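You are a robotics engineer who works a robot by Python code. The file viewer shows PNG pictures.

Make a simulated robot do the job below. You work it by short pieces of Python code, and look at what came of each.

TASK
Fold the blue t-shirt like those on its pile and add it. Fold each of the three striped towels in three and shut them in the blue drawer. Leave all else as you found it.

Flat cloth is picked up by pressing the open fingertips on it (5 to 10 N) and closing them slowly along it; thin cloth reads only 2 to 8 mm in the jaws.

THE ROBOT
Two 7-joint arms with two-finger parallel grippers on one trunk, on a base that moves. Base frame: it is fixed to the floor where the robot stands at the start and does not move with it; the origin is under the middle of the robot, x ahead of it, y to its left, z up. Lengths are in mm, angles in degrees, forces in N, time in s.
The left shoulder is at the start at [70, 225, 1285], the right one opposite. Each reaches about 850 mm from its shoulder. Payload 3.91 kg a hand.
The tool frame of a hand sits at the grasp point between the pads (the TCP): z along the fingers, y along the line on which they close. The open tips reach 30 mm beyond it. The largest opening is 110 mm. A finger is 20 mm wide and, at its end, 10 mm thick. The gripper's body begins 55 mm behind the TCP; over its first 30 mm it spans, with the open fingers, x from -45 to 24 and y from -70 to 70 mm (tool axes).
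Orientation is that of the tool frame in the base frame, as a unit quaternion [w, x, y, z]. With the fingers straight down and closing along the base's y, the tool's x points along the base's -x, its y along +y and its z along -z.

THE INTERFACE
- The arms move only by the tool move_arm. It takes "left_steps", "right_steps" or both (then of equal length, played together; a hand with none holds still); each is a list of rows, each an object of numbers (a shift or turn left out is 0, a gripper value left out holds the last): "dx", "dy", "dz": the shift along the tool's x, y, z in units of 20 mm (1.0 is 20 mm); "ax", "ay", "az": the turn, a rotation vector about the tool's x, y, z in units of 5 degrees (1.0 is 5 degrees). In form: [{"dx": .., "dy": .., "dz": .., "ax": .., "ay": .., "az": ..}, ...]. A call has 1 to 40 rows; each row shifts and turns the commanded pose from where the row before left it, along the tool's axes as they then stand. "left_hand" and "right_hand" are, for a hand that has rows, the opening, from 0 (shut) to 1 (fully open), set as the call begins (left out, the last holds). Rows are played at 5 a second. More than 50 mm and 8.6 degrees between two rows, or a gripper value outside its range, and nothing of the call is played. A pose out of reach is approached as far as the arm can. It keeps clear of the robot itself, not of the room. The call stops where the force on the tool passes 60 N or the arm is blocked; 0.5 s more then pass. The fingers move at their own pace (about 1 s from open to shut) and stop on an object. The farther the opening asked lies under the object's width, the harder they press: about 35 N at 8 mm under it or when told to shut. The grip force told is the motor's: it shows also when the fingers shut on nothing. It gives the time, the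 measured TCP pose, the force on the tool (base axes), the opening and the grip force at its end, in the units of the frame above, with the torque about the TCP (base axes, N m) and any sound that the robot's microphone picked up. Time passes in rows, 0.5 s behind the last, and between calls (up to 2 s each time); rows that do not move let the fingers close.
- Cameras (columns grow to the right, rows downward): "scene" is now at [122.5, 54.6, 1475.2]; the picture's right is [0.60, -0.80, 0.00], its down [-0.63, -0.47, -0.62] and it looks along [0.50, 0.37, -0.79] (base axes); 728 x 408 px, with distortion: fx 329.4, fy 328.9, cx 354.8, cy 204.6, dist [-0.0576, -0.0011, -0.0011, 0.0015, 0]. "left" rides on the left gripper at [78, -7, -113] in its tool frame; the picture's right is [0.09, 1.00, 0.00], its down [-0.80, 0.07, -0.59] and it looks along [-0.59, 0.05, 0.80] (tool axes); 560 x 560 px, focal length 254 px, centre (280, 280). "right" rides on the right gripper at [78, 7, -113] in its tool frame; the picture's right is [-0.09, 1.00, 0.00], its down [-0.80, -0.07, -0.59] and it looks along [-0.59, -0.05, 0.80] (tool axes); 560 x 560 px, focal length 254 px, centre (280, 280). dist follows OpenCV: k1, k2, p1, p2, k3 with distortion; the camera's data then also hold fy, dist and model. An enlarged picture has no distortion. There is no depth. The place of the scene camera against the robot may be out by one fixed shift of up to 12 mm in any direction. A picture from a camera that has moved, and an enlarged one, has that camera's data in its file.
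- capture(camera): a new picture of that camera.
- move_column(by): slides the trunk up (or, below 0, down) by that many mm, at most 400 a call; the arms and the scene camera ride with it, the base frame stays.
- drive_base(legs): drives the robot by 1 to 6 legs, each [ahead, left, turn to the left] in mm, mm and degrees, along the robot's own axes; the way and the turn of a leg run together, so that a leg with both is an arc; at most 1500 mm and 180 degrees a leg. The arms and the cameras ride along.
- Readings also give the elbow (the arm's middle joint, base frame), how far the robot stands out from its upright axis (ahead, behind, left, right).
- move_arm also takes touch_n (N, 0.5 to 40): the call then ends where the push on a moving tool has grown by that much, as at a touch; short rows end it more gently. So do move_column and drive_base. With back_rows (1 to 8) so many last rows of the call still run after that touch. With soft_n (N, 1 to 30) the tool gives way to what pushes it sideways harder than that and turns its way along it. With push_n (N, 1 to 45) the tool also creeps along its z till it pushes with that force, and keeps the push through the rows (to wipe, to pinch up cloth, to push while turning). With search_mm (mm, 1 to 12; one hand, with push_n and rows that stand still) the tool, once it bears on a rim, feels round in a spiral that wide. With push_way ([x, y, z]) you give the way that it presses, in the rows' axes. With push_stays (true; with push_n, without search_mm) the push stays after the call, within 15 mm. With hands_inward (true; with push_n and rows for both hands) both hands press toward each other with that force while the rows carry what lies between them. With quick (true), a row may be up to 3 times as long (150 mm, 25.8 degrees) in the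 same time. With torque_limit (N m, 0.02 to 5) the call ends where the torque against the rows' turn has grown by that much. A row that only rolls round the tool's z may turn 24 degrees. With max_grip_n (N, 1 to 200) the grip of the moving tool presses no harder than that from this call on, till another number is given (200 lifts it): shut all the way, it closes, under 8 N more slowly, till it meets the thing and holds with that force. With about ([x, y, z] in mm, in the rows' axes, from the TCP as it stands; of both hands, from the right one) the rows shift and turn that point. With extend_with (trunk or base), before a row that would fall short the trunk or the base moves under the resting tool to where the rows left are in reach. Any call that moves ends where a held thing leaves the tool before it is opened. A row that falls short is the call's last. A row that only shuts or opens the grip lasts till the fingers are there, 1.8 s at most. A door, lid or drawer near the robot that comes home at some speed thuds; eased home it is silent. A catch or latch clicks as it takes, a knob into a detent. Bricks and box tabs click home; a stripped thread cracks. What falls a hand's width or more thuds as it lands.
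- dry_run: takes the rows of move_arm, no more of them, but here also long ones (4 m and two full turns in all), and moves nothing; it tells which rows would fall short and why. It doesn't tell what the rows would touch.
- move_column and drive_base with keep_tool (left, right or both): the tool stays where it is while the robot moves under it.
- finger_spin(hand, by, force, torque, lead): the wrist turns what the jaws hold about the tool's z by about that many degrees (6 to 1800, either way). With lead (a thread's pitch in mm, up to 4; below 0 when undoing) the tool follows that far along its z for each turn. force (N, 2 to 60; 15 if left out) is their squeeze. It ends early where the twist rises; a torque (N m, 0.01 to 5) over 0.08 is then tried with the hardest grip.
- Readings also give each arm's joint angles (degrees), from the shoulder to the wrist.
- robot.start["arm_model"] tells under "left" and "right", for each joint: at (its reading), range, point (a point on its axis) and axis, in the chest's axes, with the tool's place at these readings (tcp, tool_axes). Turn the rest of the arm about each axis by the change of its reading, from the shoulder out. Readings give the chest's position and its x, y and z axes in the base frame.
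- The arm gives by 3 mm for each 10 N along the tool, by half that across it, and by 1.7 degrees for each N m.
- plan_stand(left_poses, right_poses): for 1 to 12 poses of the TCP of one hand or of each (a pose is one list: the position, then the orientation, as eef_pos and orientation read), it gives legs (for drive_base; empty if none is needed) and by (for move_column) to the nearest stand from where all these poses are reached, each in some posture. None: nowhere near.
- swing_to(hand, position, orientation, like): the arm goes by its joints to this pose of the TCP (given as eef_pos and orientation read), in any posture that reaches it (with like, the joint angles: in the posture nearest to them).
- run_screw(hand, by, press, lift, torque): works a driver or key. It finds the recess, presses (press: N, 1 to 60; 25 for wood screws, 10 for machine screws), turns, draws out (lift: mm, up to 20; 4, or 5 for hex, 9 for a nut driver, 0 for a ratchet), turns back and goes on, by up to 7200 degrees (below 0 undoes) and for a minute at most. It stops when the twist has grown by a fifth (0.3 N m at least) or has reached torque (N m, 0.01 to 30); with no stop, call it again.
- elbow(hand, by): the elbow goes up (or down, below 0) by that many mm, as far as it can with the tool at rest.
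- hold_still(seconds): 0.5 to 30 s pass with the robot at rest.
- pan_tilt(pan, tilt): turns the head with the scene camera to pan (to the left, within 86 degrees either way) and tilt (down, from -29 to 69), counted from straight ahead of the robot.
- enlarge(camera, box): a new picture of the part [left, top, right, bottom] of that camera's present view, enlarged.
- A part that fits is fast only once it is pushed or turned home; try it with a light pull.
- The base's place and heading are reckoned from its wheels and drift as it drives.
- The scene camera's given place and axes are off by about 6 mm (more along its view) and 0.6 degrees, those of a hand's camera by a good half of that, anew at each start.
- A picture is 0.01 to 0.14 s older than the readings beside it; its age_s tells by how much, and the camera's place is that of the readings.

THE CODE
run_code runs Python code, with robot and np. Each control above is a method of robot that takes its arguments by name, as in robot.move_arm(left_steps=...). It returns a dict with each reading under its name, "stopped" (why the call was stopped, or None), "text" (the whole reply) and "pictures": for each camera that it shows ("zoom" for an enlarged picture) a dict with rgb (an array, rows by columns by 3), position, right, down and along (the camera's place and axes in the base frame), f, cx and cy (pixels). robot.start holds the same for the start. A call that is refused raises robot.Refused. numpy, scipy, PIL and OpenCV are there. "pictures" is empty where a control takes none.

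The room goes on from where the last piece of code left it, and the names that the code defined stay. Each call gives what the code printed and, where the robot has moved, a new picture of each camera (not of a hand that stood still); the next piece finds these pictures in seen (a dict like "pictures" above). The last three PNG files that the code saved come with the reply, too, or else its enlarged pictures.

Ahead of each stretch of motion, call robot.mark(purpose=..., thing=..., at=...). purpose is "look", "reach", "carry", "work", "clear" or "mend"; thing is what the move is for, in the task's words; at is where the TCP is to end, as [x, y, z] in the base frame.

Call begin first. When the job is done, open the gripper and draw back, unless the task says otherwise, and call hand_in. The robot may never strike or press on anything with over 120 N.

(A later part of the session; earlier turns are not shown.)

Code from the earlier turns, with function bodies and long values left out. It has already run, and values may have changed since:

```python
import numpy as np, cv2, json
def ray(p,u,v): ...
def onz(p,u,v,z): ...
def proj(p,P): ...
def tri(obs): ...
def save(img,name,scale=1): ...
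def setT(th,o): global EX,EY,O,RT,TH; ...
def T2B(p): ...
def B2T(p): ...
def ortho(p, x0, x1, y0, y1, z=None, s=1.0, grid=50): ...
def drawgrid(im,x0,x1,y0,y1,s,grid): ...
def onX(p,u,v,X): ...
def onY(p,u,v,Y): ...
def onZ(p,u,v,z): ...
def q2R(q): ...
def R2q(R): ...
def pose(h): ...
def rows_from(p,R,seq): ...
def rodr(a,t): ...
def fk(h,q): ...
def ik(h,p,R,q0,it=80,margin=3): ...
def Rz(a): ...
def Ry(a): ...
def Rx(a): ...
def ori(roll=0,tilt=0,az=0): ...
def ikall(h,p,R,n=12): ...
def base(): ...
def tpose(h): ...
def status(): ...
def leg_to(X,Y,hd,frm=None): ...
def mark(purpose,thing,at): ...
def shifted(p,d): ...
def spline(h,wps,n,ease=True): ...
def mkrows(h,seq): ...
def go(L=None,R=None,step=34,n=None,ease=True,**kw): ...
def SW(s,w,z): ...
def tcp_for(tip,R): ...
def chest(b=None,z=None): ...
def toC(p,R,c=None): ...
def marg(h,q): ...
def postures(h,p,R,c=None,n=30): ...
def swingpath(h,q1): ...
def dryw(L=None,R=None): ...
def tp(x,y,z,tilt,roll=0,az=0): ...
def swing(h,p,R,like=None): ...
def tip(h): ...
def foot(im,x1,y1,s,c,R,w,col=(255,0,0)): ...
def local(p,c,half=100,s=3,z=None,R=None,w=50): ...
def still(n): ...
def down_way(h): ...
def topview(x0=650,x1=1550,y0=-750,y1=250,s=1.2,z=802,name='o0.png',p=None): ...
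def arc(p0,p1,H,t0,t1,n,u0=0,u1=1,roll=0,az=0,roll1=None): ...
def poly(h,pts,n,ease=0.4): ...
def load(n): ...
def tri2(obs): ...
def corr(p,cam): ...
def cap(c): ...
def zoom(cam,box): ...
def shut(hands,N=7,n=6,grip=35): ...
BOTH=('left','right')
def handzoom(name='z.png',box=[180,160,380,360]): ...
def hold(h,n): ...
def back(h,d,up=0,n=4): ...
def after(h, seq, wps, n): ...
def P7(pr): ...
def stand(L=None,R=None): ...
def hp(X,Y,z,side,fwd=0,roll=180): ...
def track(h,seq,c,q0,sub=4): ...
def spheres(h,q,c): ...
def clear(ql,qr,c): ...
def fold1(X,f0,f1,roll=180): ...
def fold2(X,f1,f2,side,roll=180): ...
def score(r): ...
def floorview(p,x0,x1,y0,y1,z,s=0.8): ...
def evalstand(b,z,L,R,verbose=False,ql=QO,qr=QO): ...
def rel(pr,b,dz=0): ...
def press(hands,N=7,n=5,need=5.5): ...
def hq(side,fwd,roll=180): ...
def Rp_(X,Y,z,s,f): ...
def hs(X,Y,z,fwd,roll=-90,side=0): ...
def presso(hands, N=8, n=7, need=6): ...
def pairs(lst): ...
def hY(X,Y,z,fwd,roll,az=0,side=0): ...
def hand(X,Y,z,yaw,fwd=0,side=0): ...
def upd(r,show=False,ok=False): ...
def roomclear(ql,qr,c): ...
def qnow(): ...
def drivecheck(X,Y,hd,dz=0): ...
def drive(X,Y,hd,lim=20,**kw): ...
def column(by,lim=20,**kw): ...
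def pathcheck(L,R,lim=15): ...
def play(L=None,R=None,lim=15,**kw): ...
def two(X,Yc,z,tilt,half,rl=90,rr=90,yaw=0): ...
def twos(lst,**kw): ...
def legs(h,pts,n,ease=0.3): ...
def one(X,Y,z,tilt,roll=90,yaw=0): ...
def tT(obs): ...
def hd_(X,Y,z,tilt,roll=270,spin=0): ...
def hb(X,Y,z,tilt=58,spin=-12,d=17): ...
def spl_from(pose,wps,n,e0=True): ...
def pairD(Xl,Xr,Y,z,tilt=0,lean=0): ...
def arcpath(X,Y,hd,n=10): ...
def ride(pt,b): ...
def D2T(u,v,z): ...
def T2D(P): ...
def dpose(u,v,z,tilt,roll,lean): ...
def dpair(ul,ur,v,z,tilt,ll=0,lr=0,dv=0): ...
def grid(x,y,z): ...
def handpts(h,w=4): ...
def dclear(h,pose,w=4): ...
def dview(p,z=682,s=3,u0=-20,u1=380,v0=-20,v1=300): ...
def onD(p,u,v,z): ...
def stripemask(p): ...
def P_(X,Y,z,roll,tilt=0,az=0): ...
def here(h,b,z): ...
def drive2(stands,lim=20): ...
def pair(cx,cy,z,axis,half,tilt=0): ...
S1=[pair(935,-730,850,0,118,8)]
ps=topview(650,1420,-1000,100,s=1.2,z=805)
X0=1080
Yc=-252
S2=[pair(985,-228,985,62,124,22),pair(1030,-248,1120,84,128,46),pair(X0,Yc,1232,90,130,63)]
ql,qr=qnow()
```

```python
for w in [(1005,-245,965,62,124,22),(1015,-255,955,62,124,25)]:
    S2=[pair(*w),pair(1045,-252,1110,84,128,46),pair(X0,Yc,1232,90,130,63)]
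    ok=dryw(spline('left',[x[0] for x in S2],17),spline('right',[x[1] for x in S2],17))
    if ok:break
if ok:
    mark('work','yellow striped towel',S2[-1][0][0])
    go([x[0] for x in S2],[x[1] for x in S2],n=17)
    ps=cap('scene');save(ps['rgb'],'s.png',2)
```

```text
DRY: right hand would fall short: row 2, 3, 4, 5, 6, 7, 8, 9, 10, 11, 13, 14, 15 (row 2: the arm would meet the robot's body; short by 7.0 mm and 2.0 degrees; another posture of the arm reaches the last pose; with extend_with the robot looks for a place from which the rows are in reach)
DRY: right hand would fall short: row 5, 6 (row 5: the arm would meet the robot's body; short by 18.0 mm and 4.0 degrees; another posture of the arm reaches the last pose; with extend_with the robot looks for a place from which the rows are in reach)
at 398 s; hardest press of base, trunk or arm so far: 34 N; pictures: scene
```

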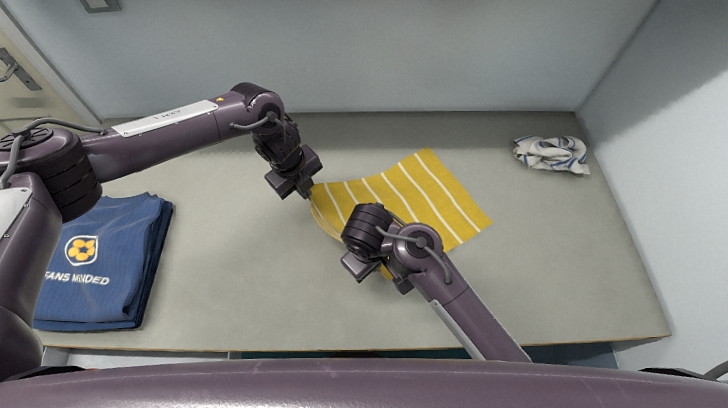

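```python
mark('work','yellow striped towel',tpose('right')[0])
upd(robot.elbow(hand='right',by=80),True)
S2=[pair(985,-228,985,62,124,22),pair(1030,-248,1120,84,128,46),pair(X0,Yc,1232,90,130,63)]
ql,qr=qnow();print(evalstand(base(),1388,[x[0] for x in S2],[x[1] for x in S2],True,ql,qr))
mark('work','yellow striped towel',S2[-1][0][0])
go([x[0] for x in S2],[x[1] for x in S2],n=17)
ps=cap('scene');save(ps['rgb'],'s.png',2)
```

```text
right hand out of reach, approached as far as the arm can: row 1
t 398.1 base(T) [ 524.6 -252.6   -0.4] chest z 1387.7 head [0.0, 59.9]
  left [1066.7 -130.2  921.6] z [0.09, -0.1, -0.99] x [0.75, 0.66, 0.0] w 2.1 gf 35.0 F [ 1.2 -0.   3.1] q [67, 27, -93, 71, -62, -14, -9] elb [ 852.   93. 1280.]
  right [ 890.3 -287.6  921.3] z [0.09, -0.1, -0.99] x [-0.75, -0.66, -0.0] w 1.9 gf 35.0 F [-1.9  1.2 -1. ] q [-2, 6, -34, 103, -30, -97, 23] elb [ 603. -499. 1088.]
[ 65.  47. -84. 102. -59. -26.  16.] 0 [   1.   12.  -33.  117.  -39. -104.    9.] 0 [148.   9. 379. 334. 175.]
[ 69.  53. -77. 126. -65. -52.  49.] 0 [ 12.  24. -27. 129. -44. -91.  -6.] 0 [156.  75. 314. 381. 152.]
[ 77.  48. -73. 127. -79. -63.  65.] 0 [ 27.  34. -29. 130. -40. -80.  -7.] 0 [160. 125. 270. 352.  92.]
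[0, 0, 5, 11, 148, 9, 270, 334, 92]
DRY: right hand would fall short: row 1, 2, 3, 4, 5, 6, 7 (row 1: the arm would meet the robot's body; short by 5.0 mm and 1.0 degrees; another posture of the arm reaches the last pose; with extend_with the robot looks for a place from which the rows are in reach)
Traceback (most recent call last):
  File "code159", line 6, in <module>
    go([x[0] for x in S2],[x[1] for x in S2],n=17)
    ~~^^^^^^^^^^^^^^^^^^^^^^^^^^^^^^^^^^^^^^^^^^^^
  File "code13", line 35, in go
    return play(spline('left',L,n,ease) if L is not None else None,spline('right',R,n,ease) if R is not None else None,**kw)
  File "code89", line 10, in play
    pathcheck(L,R,lim);return _play(L,R,**kw)
                              ~~~~~^^^^^^^^^^
  File "code13", line 26, in play
    if not dry: raise RuntimeError('not in reach')
                ^^^^^^^^^^^^^^^^^^^^^^^^^^^^^^^^^^
RuntimeError: not in reach
at 398 s; hardest press of base, trunk or arm so far: 34 N; pictures: scene
```

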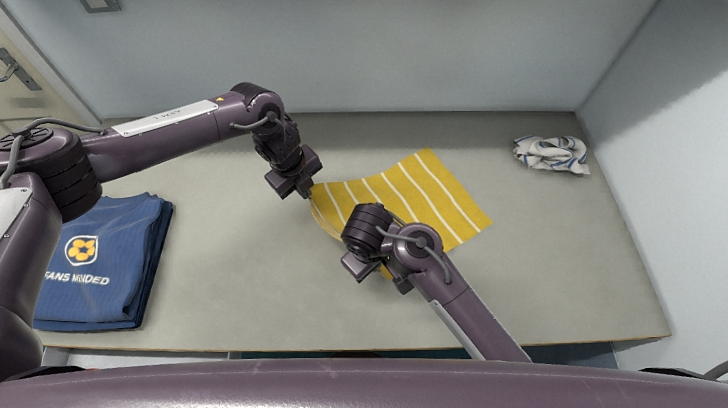

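```python
def lean(P,deg,az=0):
    t=P[0]+30*P[1][:,2];R=Rz(az)@Ry(-deg)@Rz(-az)@P[1];return (tcp_for(t,R),R)
for e1,e2 in[(10,10),(18,14),(25,18)]:
    a0=pair(985,-215,915,48,121,14);a1=pair(990,-228,985,64,124,26);a2=pair(1030,-248,1120,84,128,48);a3=pair(X0,Yc,1232,90,130,63)
    Lw=[a0[0],a1[0],a2[0],a3[0]];Rw=[lean(a0[1],e1,10),lean(a1[1],e2,10),a2[1],a3[1]]
    ok=dryw(spline('left',Lw,17),spline('right',Rw,17))
    if ok:break
if ok:
    print(np.round([np.linalg.norm((l[0]+30*l[1][:,2])-(r[0]+30*r[1][:,2])) for l,r in zip(spline('left',Lw,17),spline('right',Rw,17))]))
```

```text
DRY: every row is in reach
[238. 240. 241. 242. 243. 244. 247. 249. 251. 253. 255. 256. 257. 259.
 260. 260. 260.]
at 398 s; hardest press of base, trunk or arm so far: 34 N; pictures: scene
```

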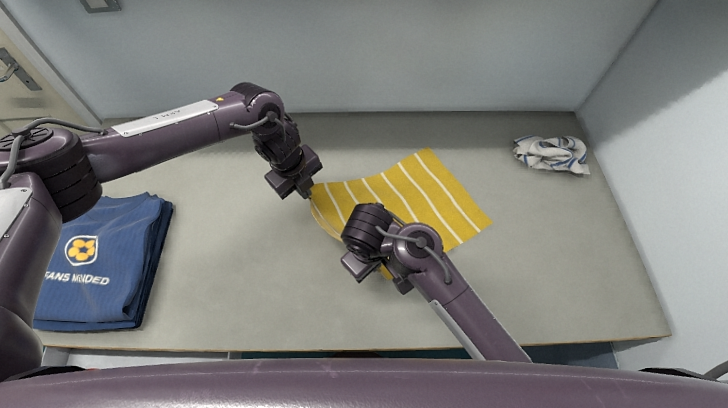

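```python
mark('work','yellow striped towel',Lw[-1][0])
go(Lw,Rw,n=17)
ps=cap('scene');save(ps['rgb'],'s.png',2)
```

```text
t 402.1 base(T) [ 524.6 -252.6   -0.4] chest z 1388.8 head [0.0, 59.9]
  left [1053.  -124.  1247.5] z [0.89, -0.01, -0.45] x [0.01, 1.0, -0.01] w 2.1 gf 34.9 F [ 0.3 -5.5  2.1] q [84, 46, -80, 129, -83, -62, 74] elb [ 820.  174. 1370.]
  right [1052.9 -380.7 1246.3] z [0.89, 0.0, -0.46] x [0.01, -1.0, 0.0] w 1.9 gf 34.9 F [-1.1  6.2 -5.6] q [25, 33, -26, 132, -47, -80, -4] elb [ 722. -632. 1163.]
at 403 s; hardest press of base, trunk or arm so far: 34 N; pictures: scene, right, left, s.png
```

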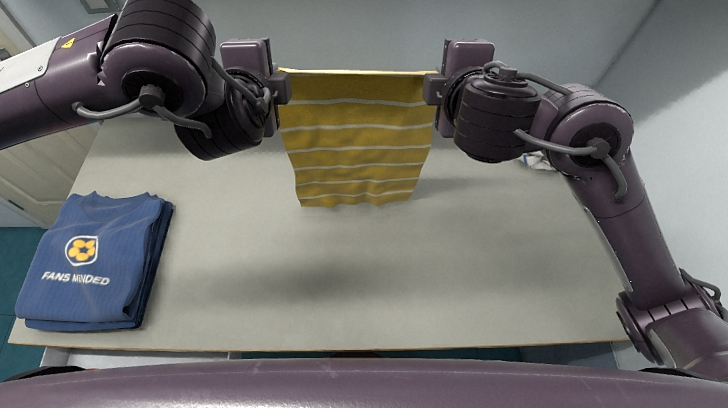

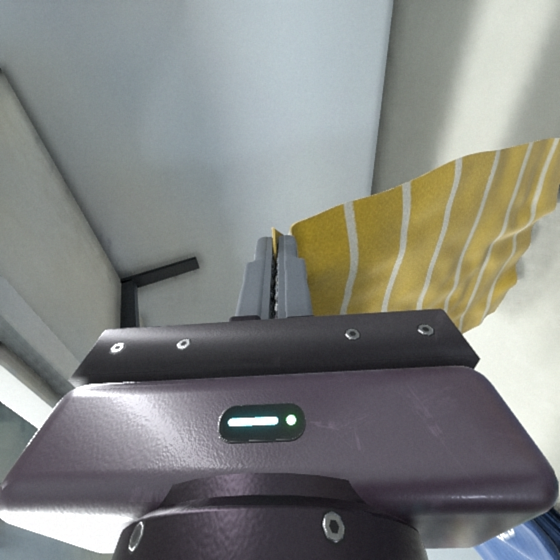

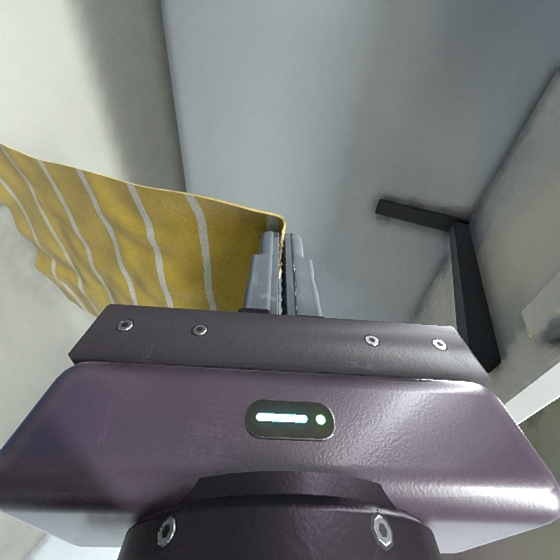

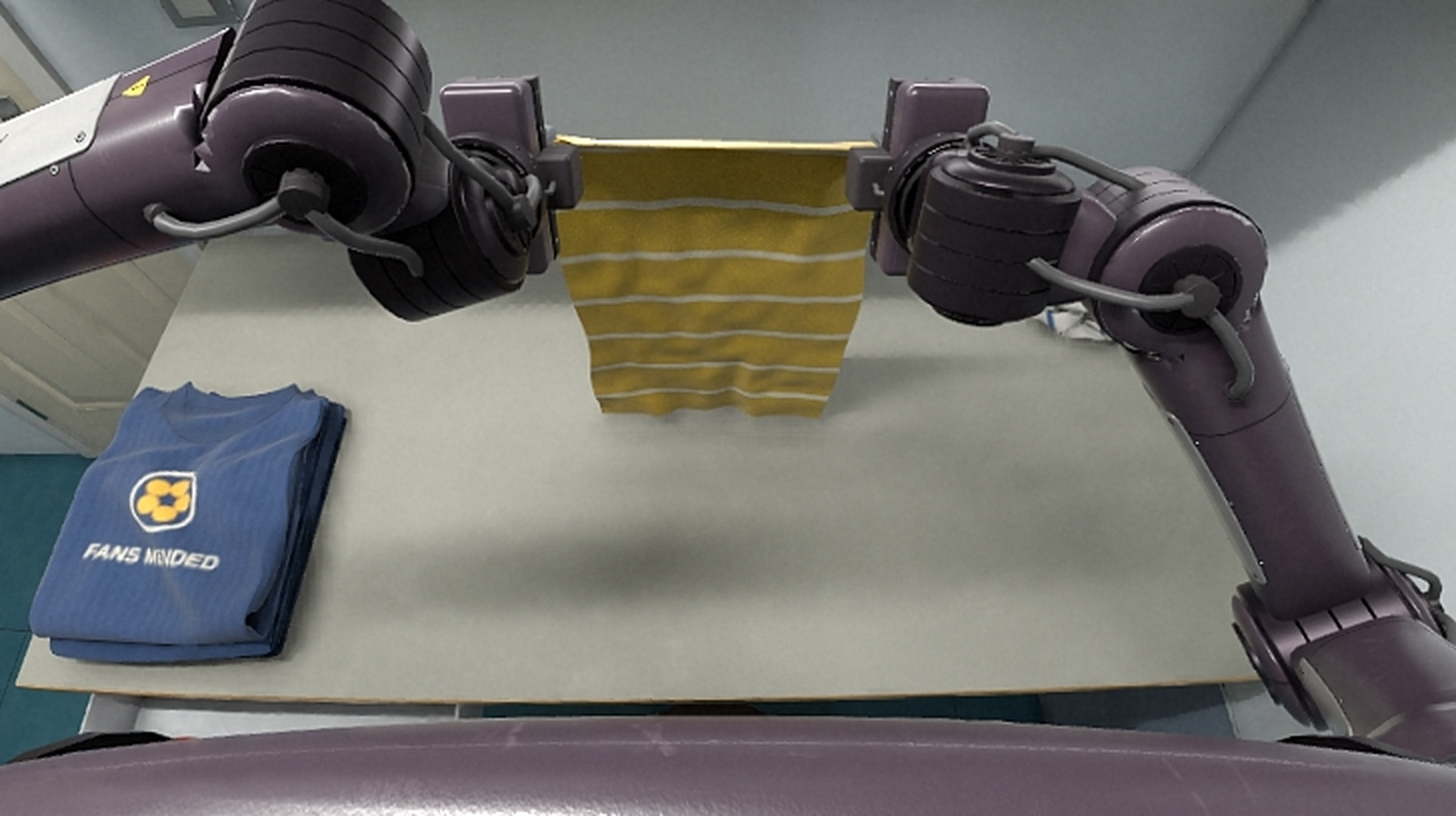

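```python
W=[pair(1062,Yc,1211,90,127.5,61),pair(1030,Yc,1184,90,127,57),pair(900,Yc,1062,90,127,40),pair(792,Yc,952,90,127,22),pair(772,Yc,918,90,127,14)]
mark('work','yellow striped towel',W[-1][0][0])
go([x[0] for x in W],[x[1] for x in W],n=19)
ps=topview(680,1200,-480,-20,s=2,z=802)
handzoom('z.png',[60,60,500,500])
```

```text
t 408.5 base(T) [ 524.6 -252.6   -0.4] chest z 1388.0 head [0.0, 59.9]
  left [ 764.4 -123.3  946.6] z [0.24, 0.01, -0.97] x [-0.01, 1.0, 0.01] w 1.9 gf 35.2 F [ 1.7 -1.4  2.8] q [84, 22, -136, 132, -59, -48, 105] elb [ 878.   72. 1342.]
  right [ 765.8 -377.5  946.3] z [0.25, -0.0, -0.97] x [-0.01, -1.0, -0.0] w 1.9 gf 35.0 F [-1.   2.6 -0.9] q [-13, 43, -40, 132, -55, -78, 19] elb [ 559. -671. 1162.]
at 409 s; hardest press of base, trunk or arm so far: 34 N; pictures: scene, right, left, o0.png, z.png
```

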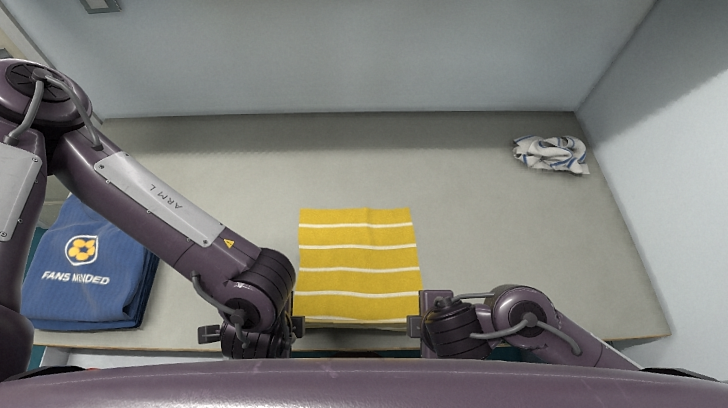

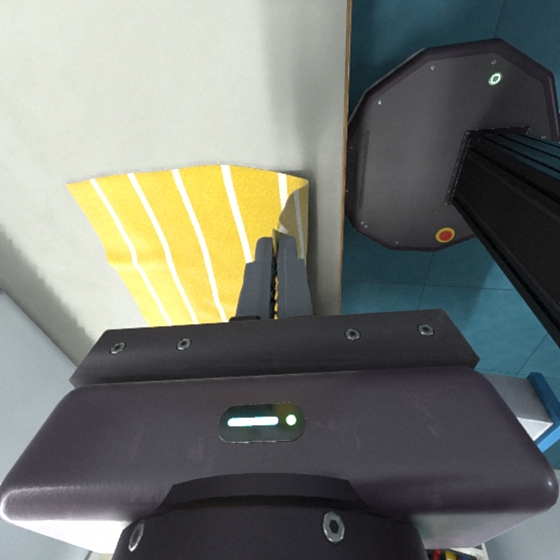

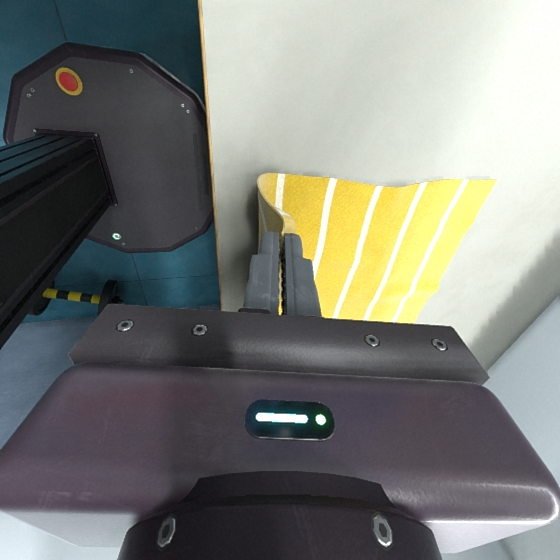

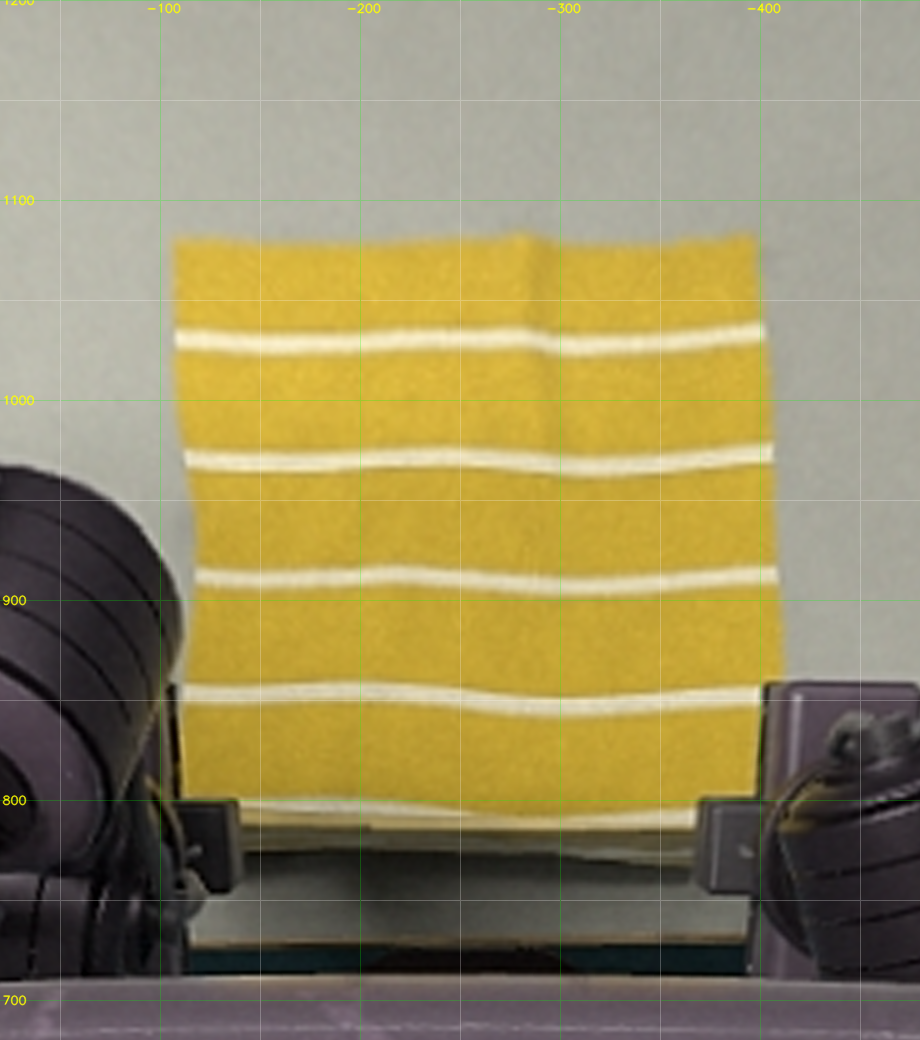

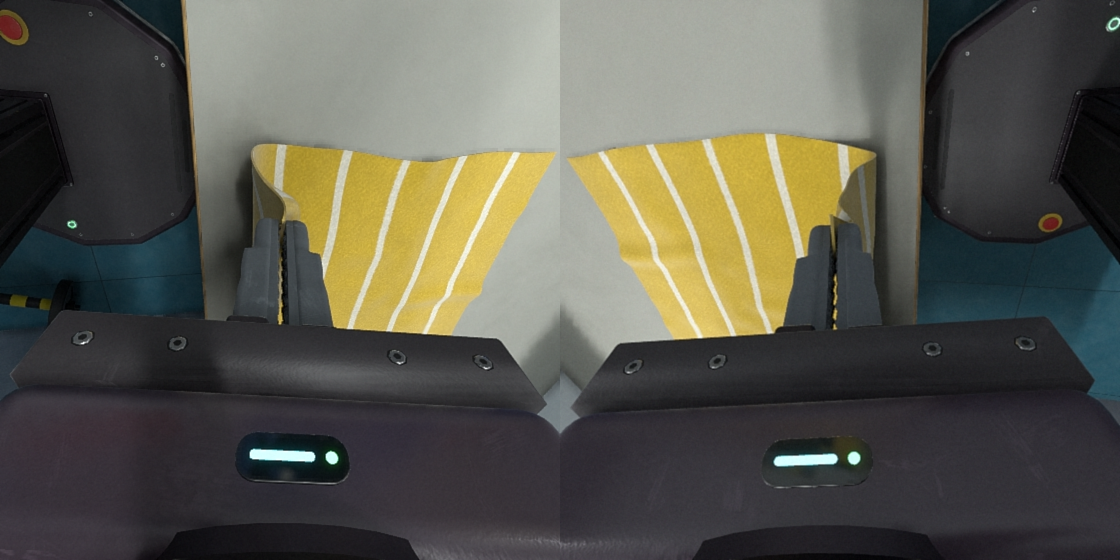

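```python
W=[pair(805,Yc,896,90,127,2),pair(850,Yc,855,90,127,-15),pair(886,Yc,817,90,127,-30)]
mark('work','yellow striped towel',W[-1][0][0])
go([x[0] for x in W],[x[1] for x in W],n=11)
zs=zoom('scene',[260,190,470,350]);topview(720,1120,-460,-40,s=2.4,z=803,p=zs)
handzoom('z.png',[100,100,460,460])
```

```text
t 412.5 base(T) [ 524.6 -252.5   -0.4] chest z 1387.3 head [0.0, 59.9]
  left [ 900.1 -124.8  841.6] z [-0.5, -0.0, -0.87] x [0.0, 1.0, -0.0] w 2.1 gf 35.1 F [-0.1 -1.9  3.1] q [70, 12, -124, 61, -65, 23, 52] elb [ 872.   20. 1273.]
  right [ 900.  -377.7  842.1] z [-0.5, -0.0, -0.87] x [0.0, -1.0, 0.0] w 1.9 gf 34.9 F [-1.4  2.5  1.2] q [6, -8, -5, 73, -11, -109, -71] elb [ 647. -436. 1094.]
at 413 s; hardest press of base, trunk or arm so far: 34 N; pictures: scene, right, left, o0.png, z.png
```

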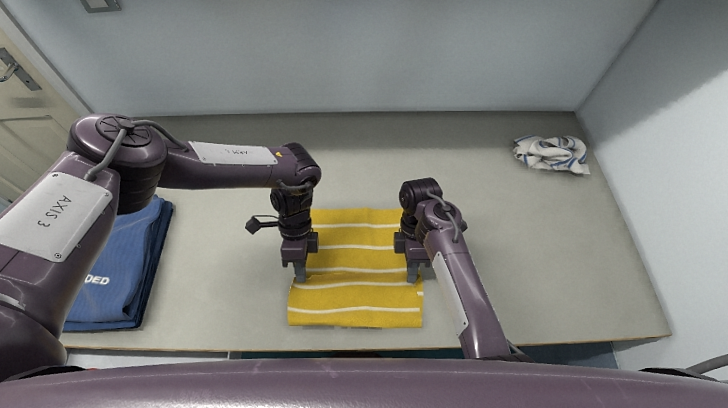

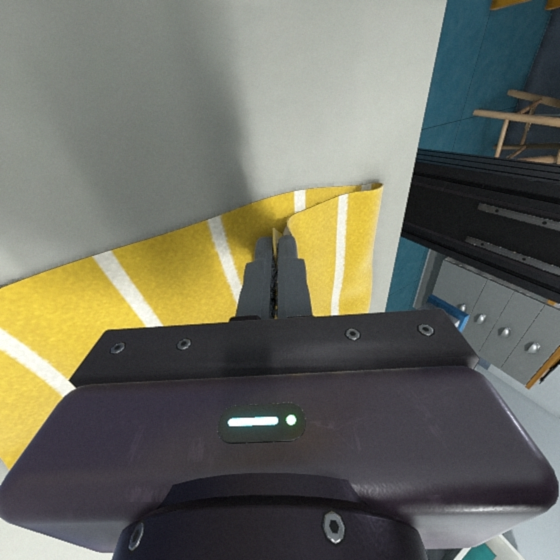

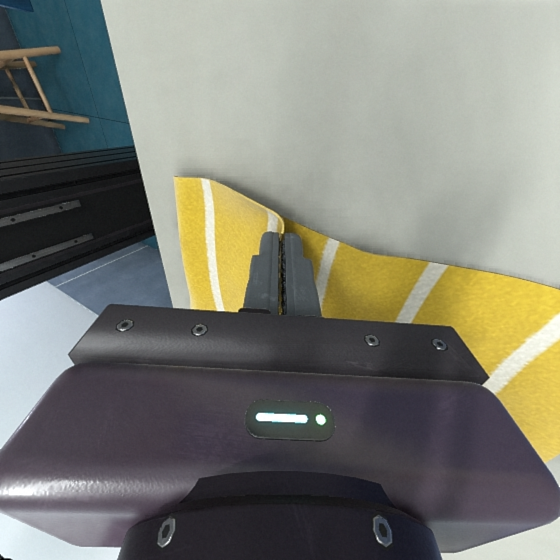

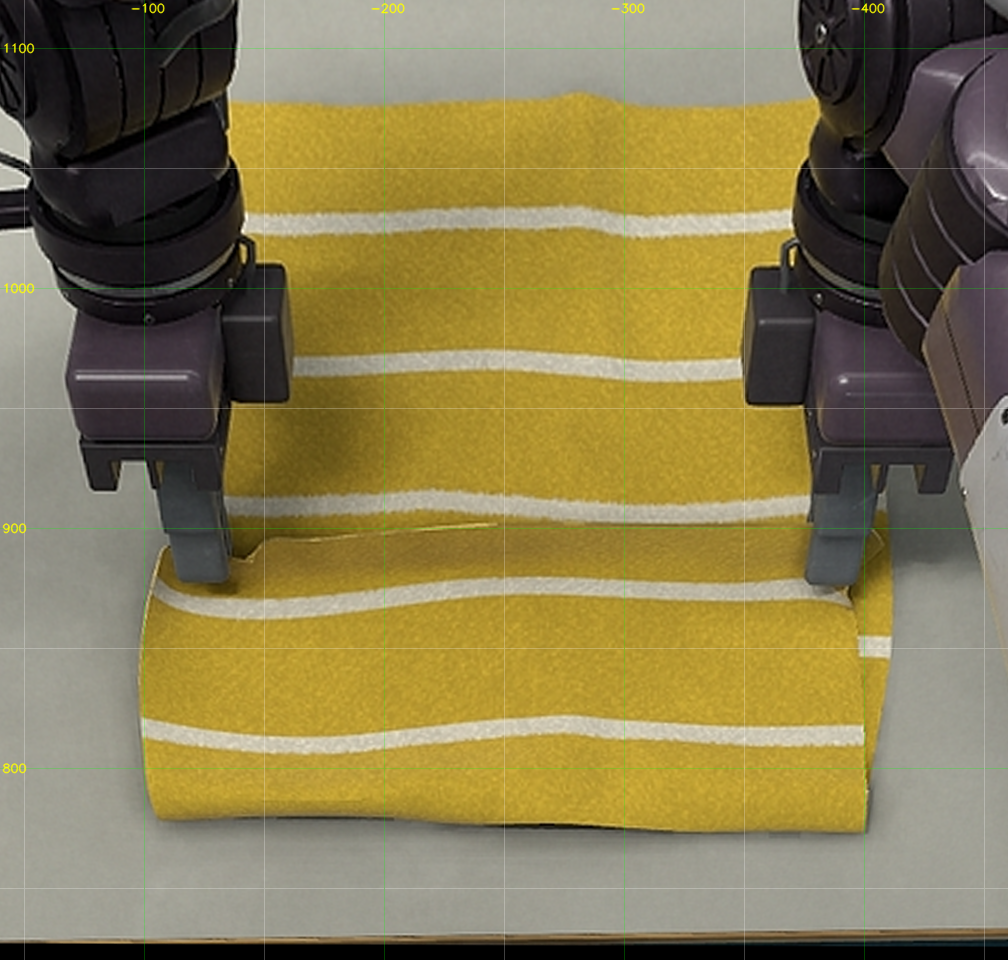

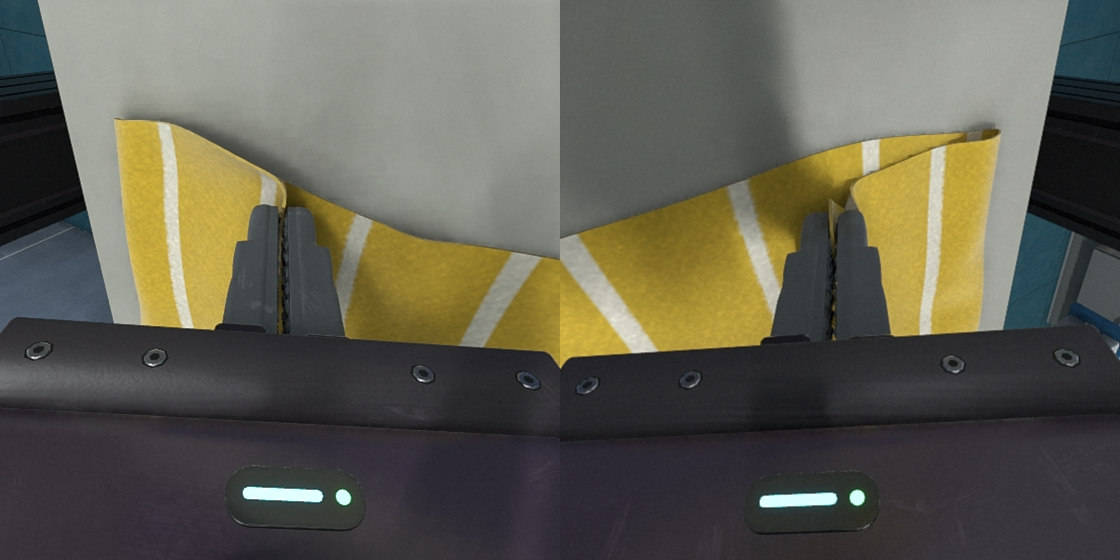

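```python
def hh(X,Y,z,tilt,h): return one(X,Y,z,tilt,270 if h=='left' else 90)
mark('work','yellow striped towel',hh(889,-133,816,-30,'left')[0])
go([hh(889,-134,816.5,-30,'left')],[hh(894,-387,816.5,-30,'right')],n=3,show=False)
Ls=after('left',hold('left',1),[hh(891,-134,817,-31,'left'),hh(925,-134,816,-31,'left'),hh(955,-132,840,-22,'left')],[3,4,3])
Rs=after('right',hold('right',1),[hh(896,-387,817,-31,'right'),hh(930,-387,816,-31,'right'),hh(958,-386,840,-22,'right')],[3,4,3])
Ls+=spl_from(Ls[-1],[hh(1020,-126,852,-10,'left'),hh(1068,-123,836,-3,'left')],6);Rs+=spl_from(Rs[-1],[hh(1020,-384,852,-10,'right'),hh(1069,-382,836,-3,'right')],6)
mark('reach','yellow striped towel',Ls[-1][0])
play(Ls,Rs,lg=0.19,rg=0.19)
zs=zoom('scene',[260,190,470,350]);topview(720,1120,-460,-40,s=2.4,z=803,p=zs)
pl=cap('left');pr=cap('right')
a=local(pl,[1068,-123,0],half=70,s=4,z=802,R=Ls[-1][1],w=40);b=local(pr,[1069,-382,0],half=70,s=4,z=802,R=Rs[-1][1],w=40)
save(np.hstack([a,b]),'o1.png')
```

```text
t 418.5 base(T) [ 524.6 -252.6   -0.4] chest z 1388.2 head [0.0, 59.9]
  left [1069.1 -123.3  866.4] z [-0.05, 0.0, -1.0] x [0.0, 1.0, 0.0] w 21.1 gf 0.1 F [0.8 0.4 1.9] q [75, 10, -124, 52, -54, 11, 50] elb [ 884.    7. 1302.]
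  right [1070.6 -382.7  867.1] z [-0.05, 0.0, -1.0] x [-0.0, -1.0, -0.0] w 20.8 gf 0.0 F [-2.2  1.   1.9] q [22, -4, -9, 61, -11, -86, -69] elb [ 729. -455. 1119.]
at 418 s; hardest press of base, trunk or arm so far: 34 N; pictures: scene, right, left, o0.png, o1.png
```

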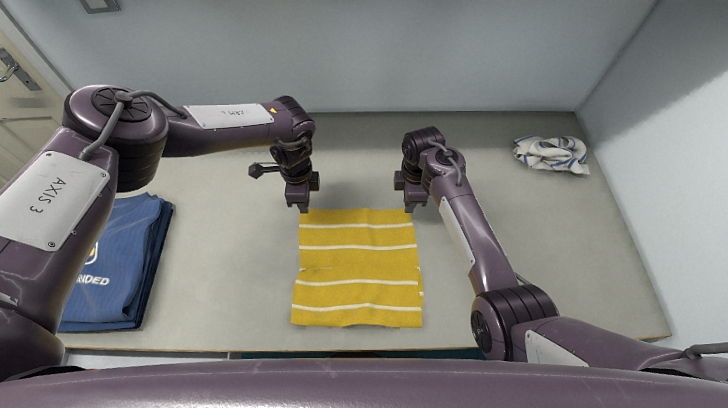

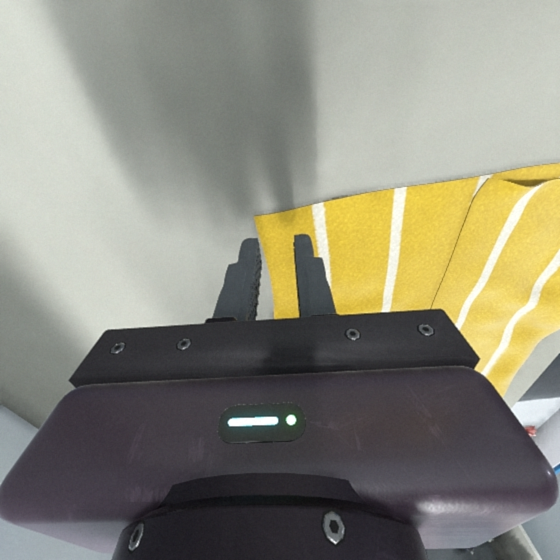

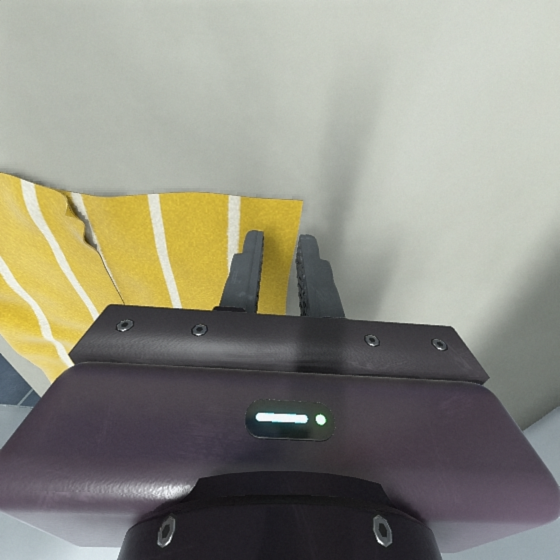

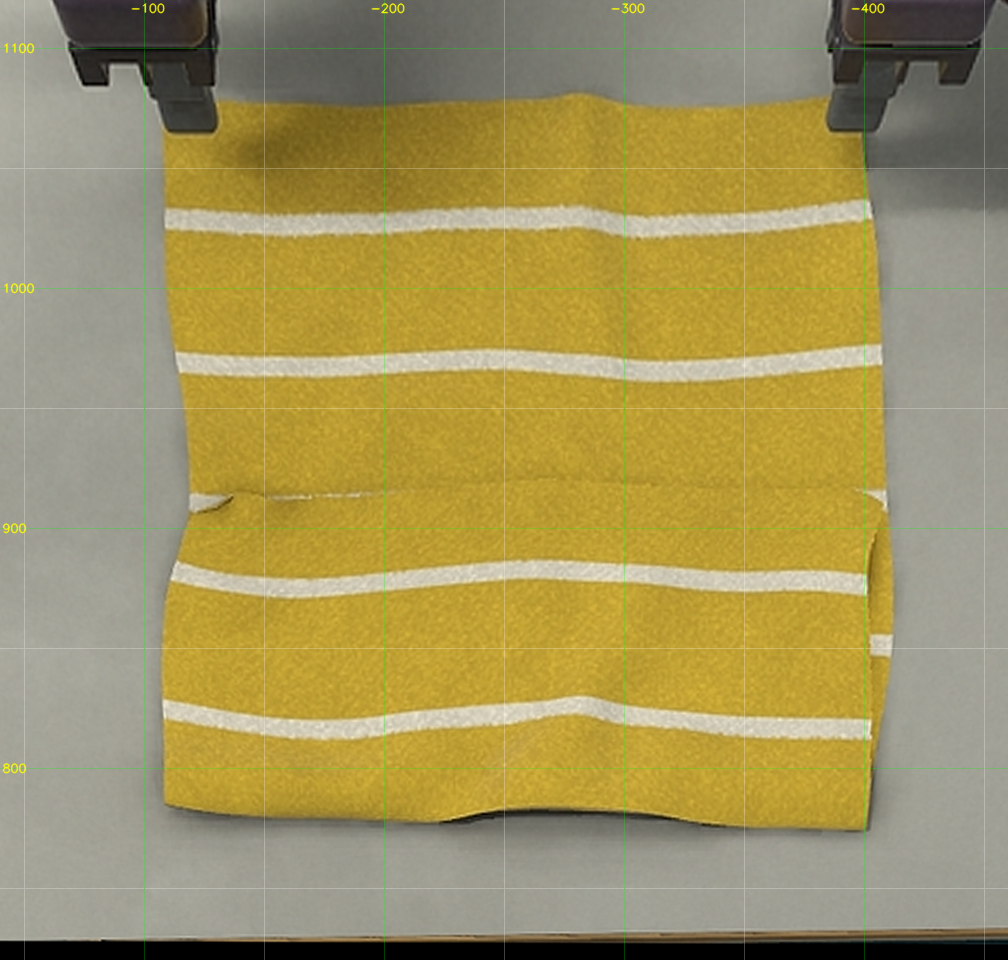

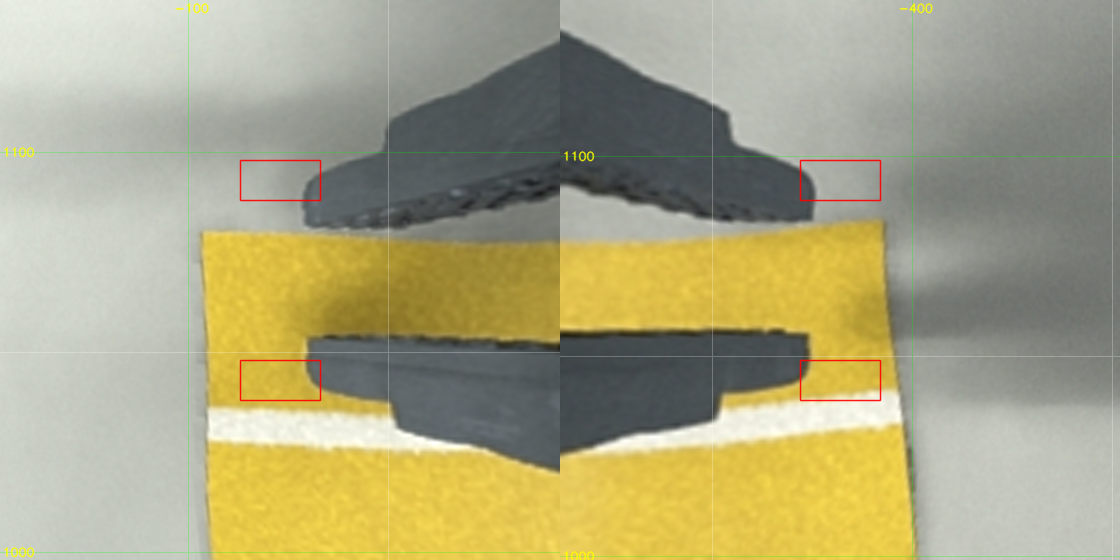

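```python
A=hh(1069.5,-120,805,-3,'left');B=hh(1072,-377,805,-3,'right')
mark('reach','yellow striped towel',A[0])
go([A],[B],n=5,lg=0.365,rg=0.365,show=False)
presso(BOTH,8,6,6)
r=upd(robot.move_arm(left_steps=still(6),right_steps=still(6),left_hand=0,right_hand=0,push_n=7,max_grip_n=45),True)
print(tip('left'),tip('right'))
handzoom('z2.png',[190,150,370,330])
```

```text
press [7.3, 7.9] [array([1068.9, -120.6,  801.3]), array([1072.2, -376.7,  801.2])] [[-0.0, 0.09, 0.01], [-0.14, -0.21, 0.1]]
t 424.1 base(T) [ 524.6 -252.6   -0.4] chest z 1388.2 head [0.0, 59.9]
  left [1071.7 -119.5  831.4] z [-0.06, 0.0, -1.0] x [0.0, 1.0, 0.0] w 0.0 gf 27.6 F [1.9 1.6 8.7] q [70, 5, -126, 39, -52, 15, 46] elb [ 875.  -20. 1273.]
  right [1074.2 -375.7  831.5] z [-0.05, -0.0, -1.0] x [0.01, -1.0, 0.0] w 1.8 gf 34.6 F [-1.4  1.9  5.8] q [26, -4, -11, 51, -10, -79, -69] elb [ 744. -454. 1127.]
[1070.  -119.5  801.4] [1072.8 -375.7  801.5]
at 424 s; hardest press of base, trunk or arm so far: 34 N; pictures: scene, right, left, z2.png
```

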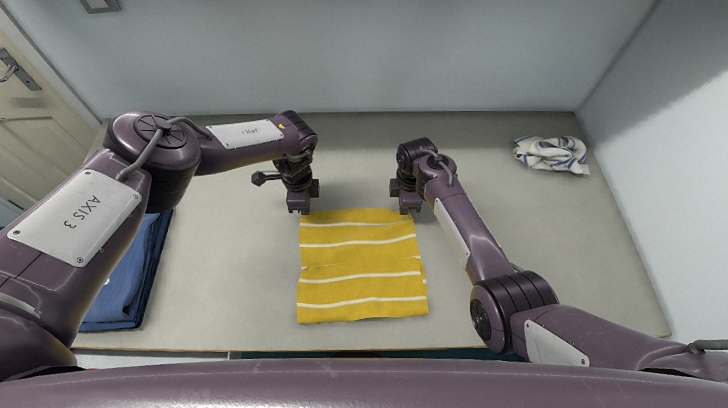

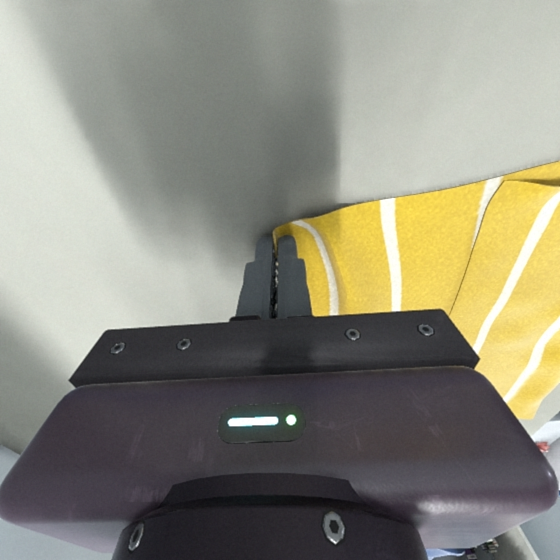

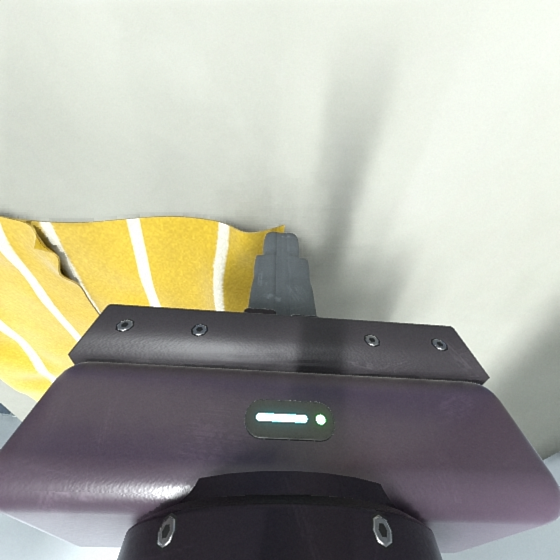

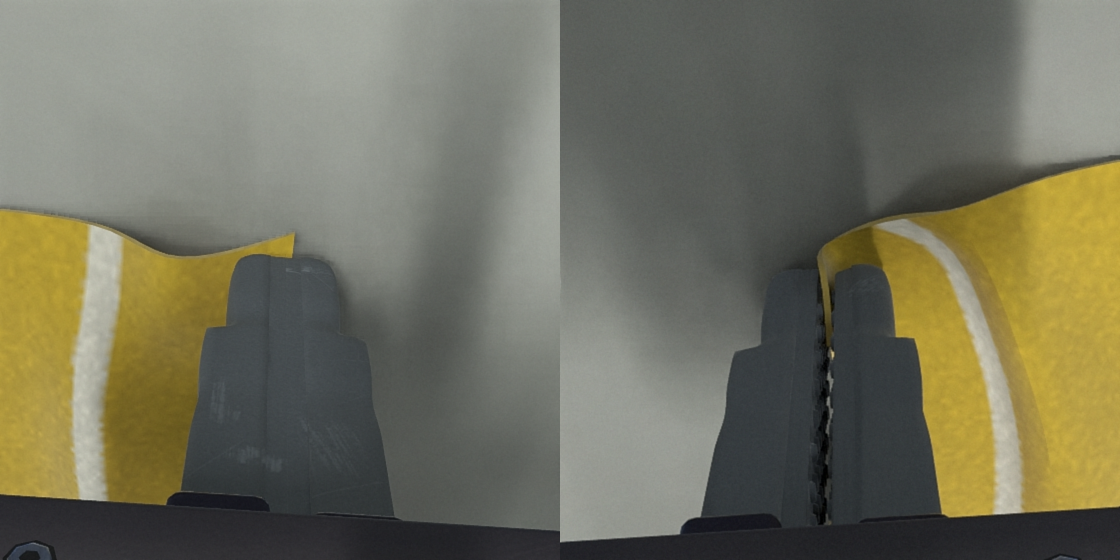

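```python
pl=cap('left');c_=onZ(pl,284.5,225.5,802);print('corner',c_)
mark('mend','yellow striped towel',hh(c_[0]-10,c_[1]-15,805,-1.5,'left')[0])
Ls=after('left',hold('left',1)[:1],[hh(1070,-119.5,812,-2,'left'),hh(c_[0]-10,c_[1]-15,813,-1.5,'left')],[1,3])[1:]
play(Ls[:2],show=False)
play(Ls[2:]+[Ls[-1]]*1+[hh(c_[0]-10,c_[1]-15,z,-1.5,'left') for z in(809,805)],lg=0.365,show=False)
presso(['left'],8,5,6)
zl=zoom('left',[190,150,370,330])
r=upd(robot.move_arm(left_steps=still(6),left_hand=0,push_n=7,max_grip_n=45),True)
save(np.hstack([zl['rgb'],zoom('left',[190,150,370,330])['rgb']]),'z2.png')
```

```text
corner [1071.4 -104.3  802. ]
press [7.6] [array([1060.9, -119.3,  801.9])] [[-0.12, 0.2, 0.03]]
t 433.6 base(T) [ 524.6 -252.6   -0.4] chest z 1388.2 head [0.0, 59.9]
  left [1061.1 -119.8  831.7] z [-0.02, -0.0, -1.0] x [-0.0, 1.0, -0.0] w 2.9 gf 6.9 F [-0.  -1.3  7. ] q [71, 9, -124, 48, -50, 9, 48] elb [ 876.    3. 1278.]
  right [1074.2 -375.7  831.5] z [-0.05, -0.0, -1.0] x [0.01, -1.0, 0.0] w 1.8 gf 35.1 F [-1.7  2.1  6.7] q [26, -4, -11, 50, -10, -79, -69] elb [ 745. -455. 1127.]
at 434 s; hardest press of base, trunk or arm so far: 34 N; pictures: scene, left, z2.png
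```

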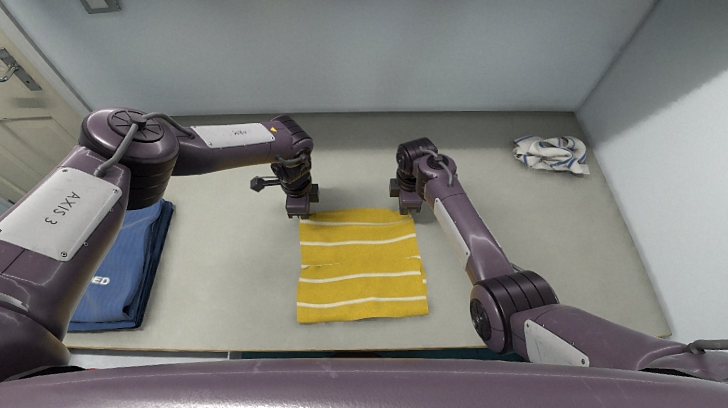

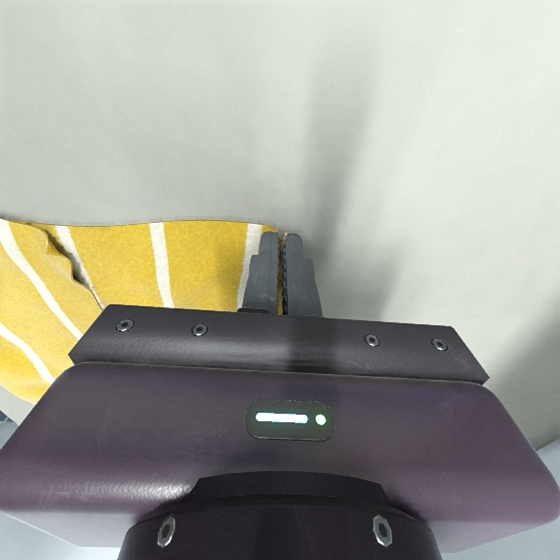

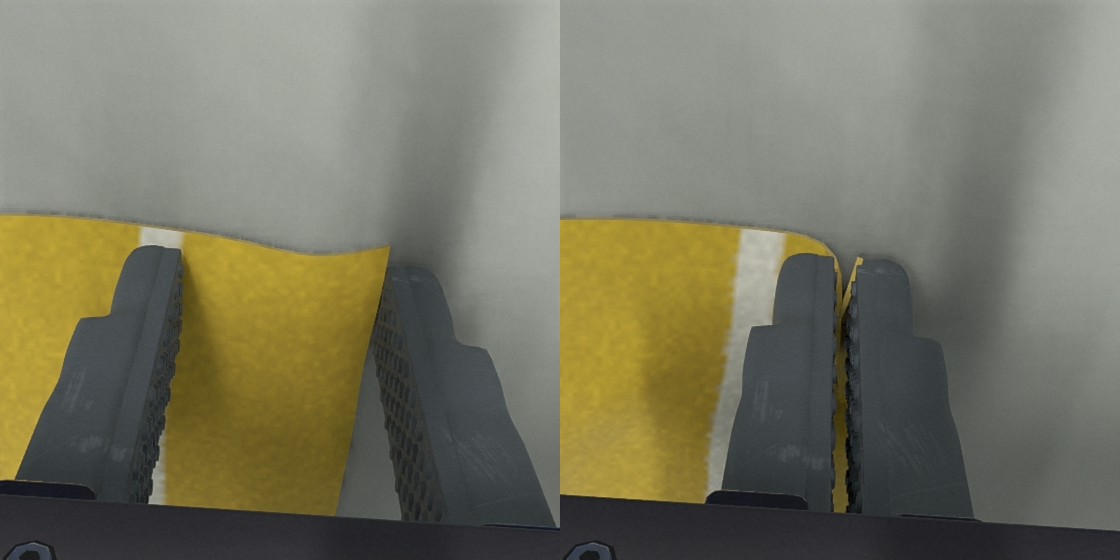

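```python
zs=zoom('scene',[260,190,470,350]);topview(720,1120,-460,-40,s=2.4,z=803,p=zs);print(tip('left'),tip('right'))
```

```text
[1060.4 -119.9  801.7] [1072.8 -375.7  801.5]
at 434 s; hardest press of base, trunk or arm so far: 34 N; pictures: o0.png
```

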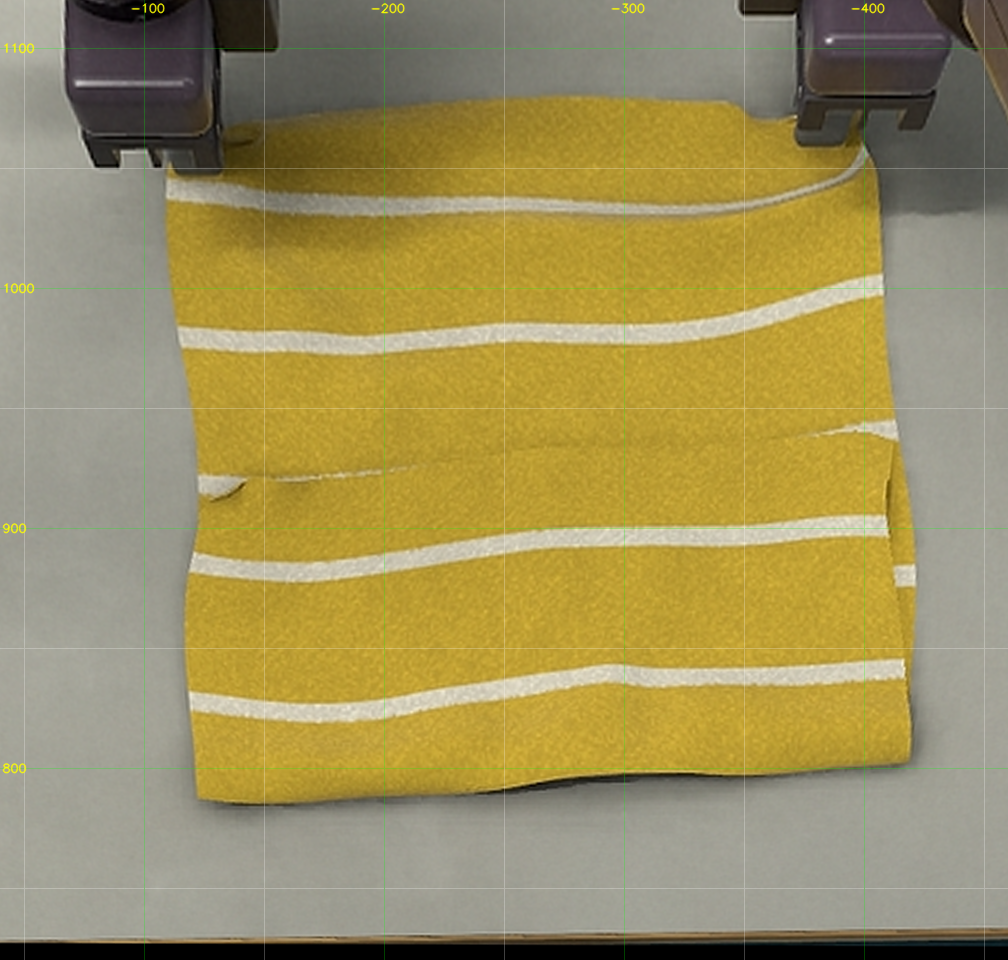

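```python
W=[two(1010,-252,853,4,128,270,90,3),two(948,-258,905,14,128.5,270,90,3),two(885,-263,868,27,129,270,90,3),two(829,-267,821,36,129,270,90,3)]
mark('work','yellow striped towel',W[-1][0][0])
go([x[0] for x in W],[x[1] for x in W],n=16)
zs=zoom('scene',[260,190,470,350]);topview(720,1020,-460,-60,s=3,z=808,p=zs)
handzoom('z.png',[100,100,460,460])
```

```text
t 438.0 base(T) [ 524.6 -252.6   -0.4] chest z 1388.2 head [0.0, 59.9]
  left [ 805.5 -138.4  843.3] z [0.59, 0.03, -0.81] x [-0.05, 1.0, 0.0] w 2.9 gf 6.5 F [0.8 0.5 1.6] q [65, 17, -145, 108, -22, -76, 75] elb [ 855.   47. 1251.]
  right [ 816.4 -397.5  843.3] z [0.58, 0.04, -0.81] x [0.05, -1.0, -0.01] w 1.8 gf 34.5 F [0.2 1.4 0.1] q [-21, 39, -55, 109, 37, -40, -60] elb [ 519. -653. 1157.]
at 438 s; hardest press of base, trunk or arm so far: 34 N; pictures: scene, right, left, o0.png, z.png
```

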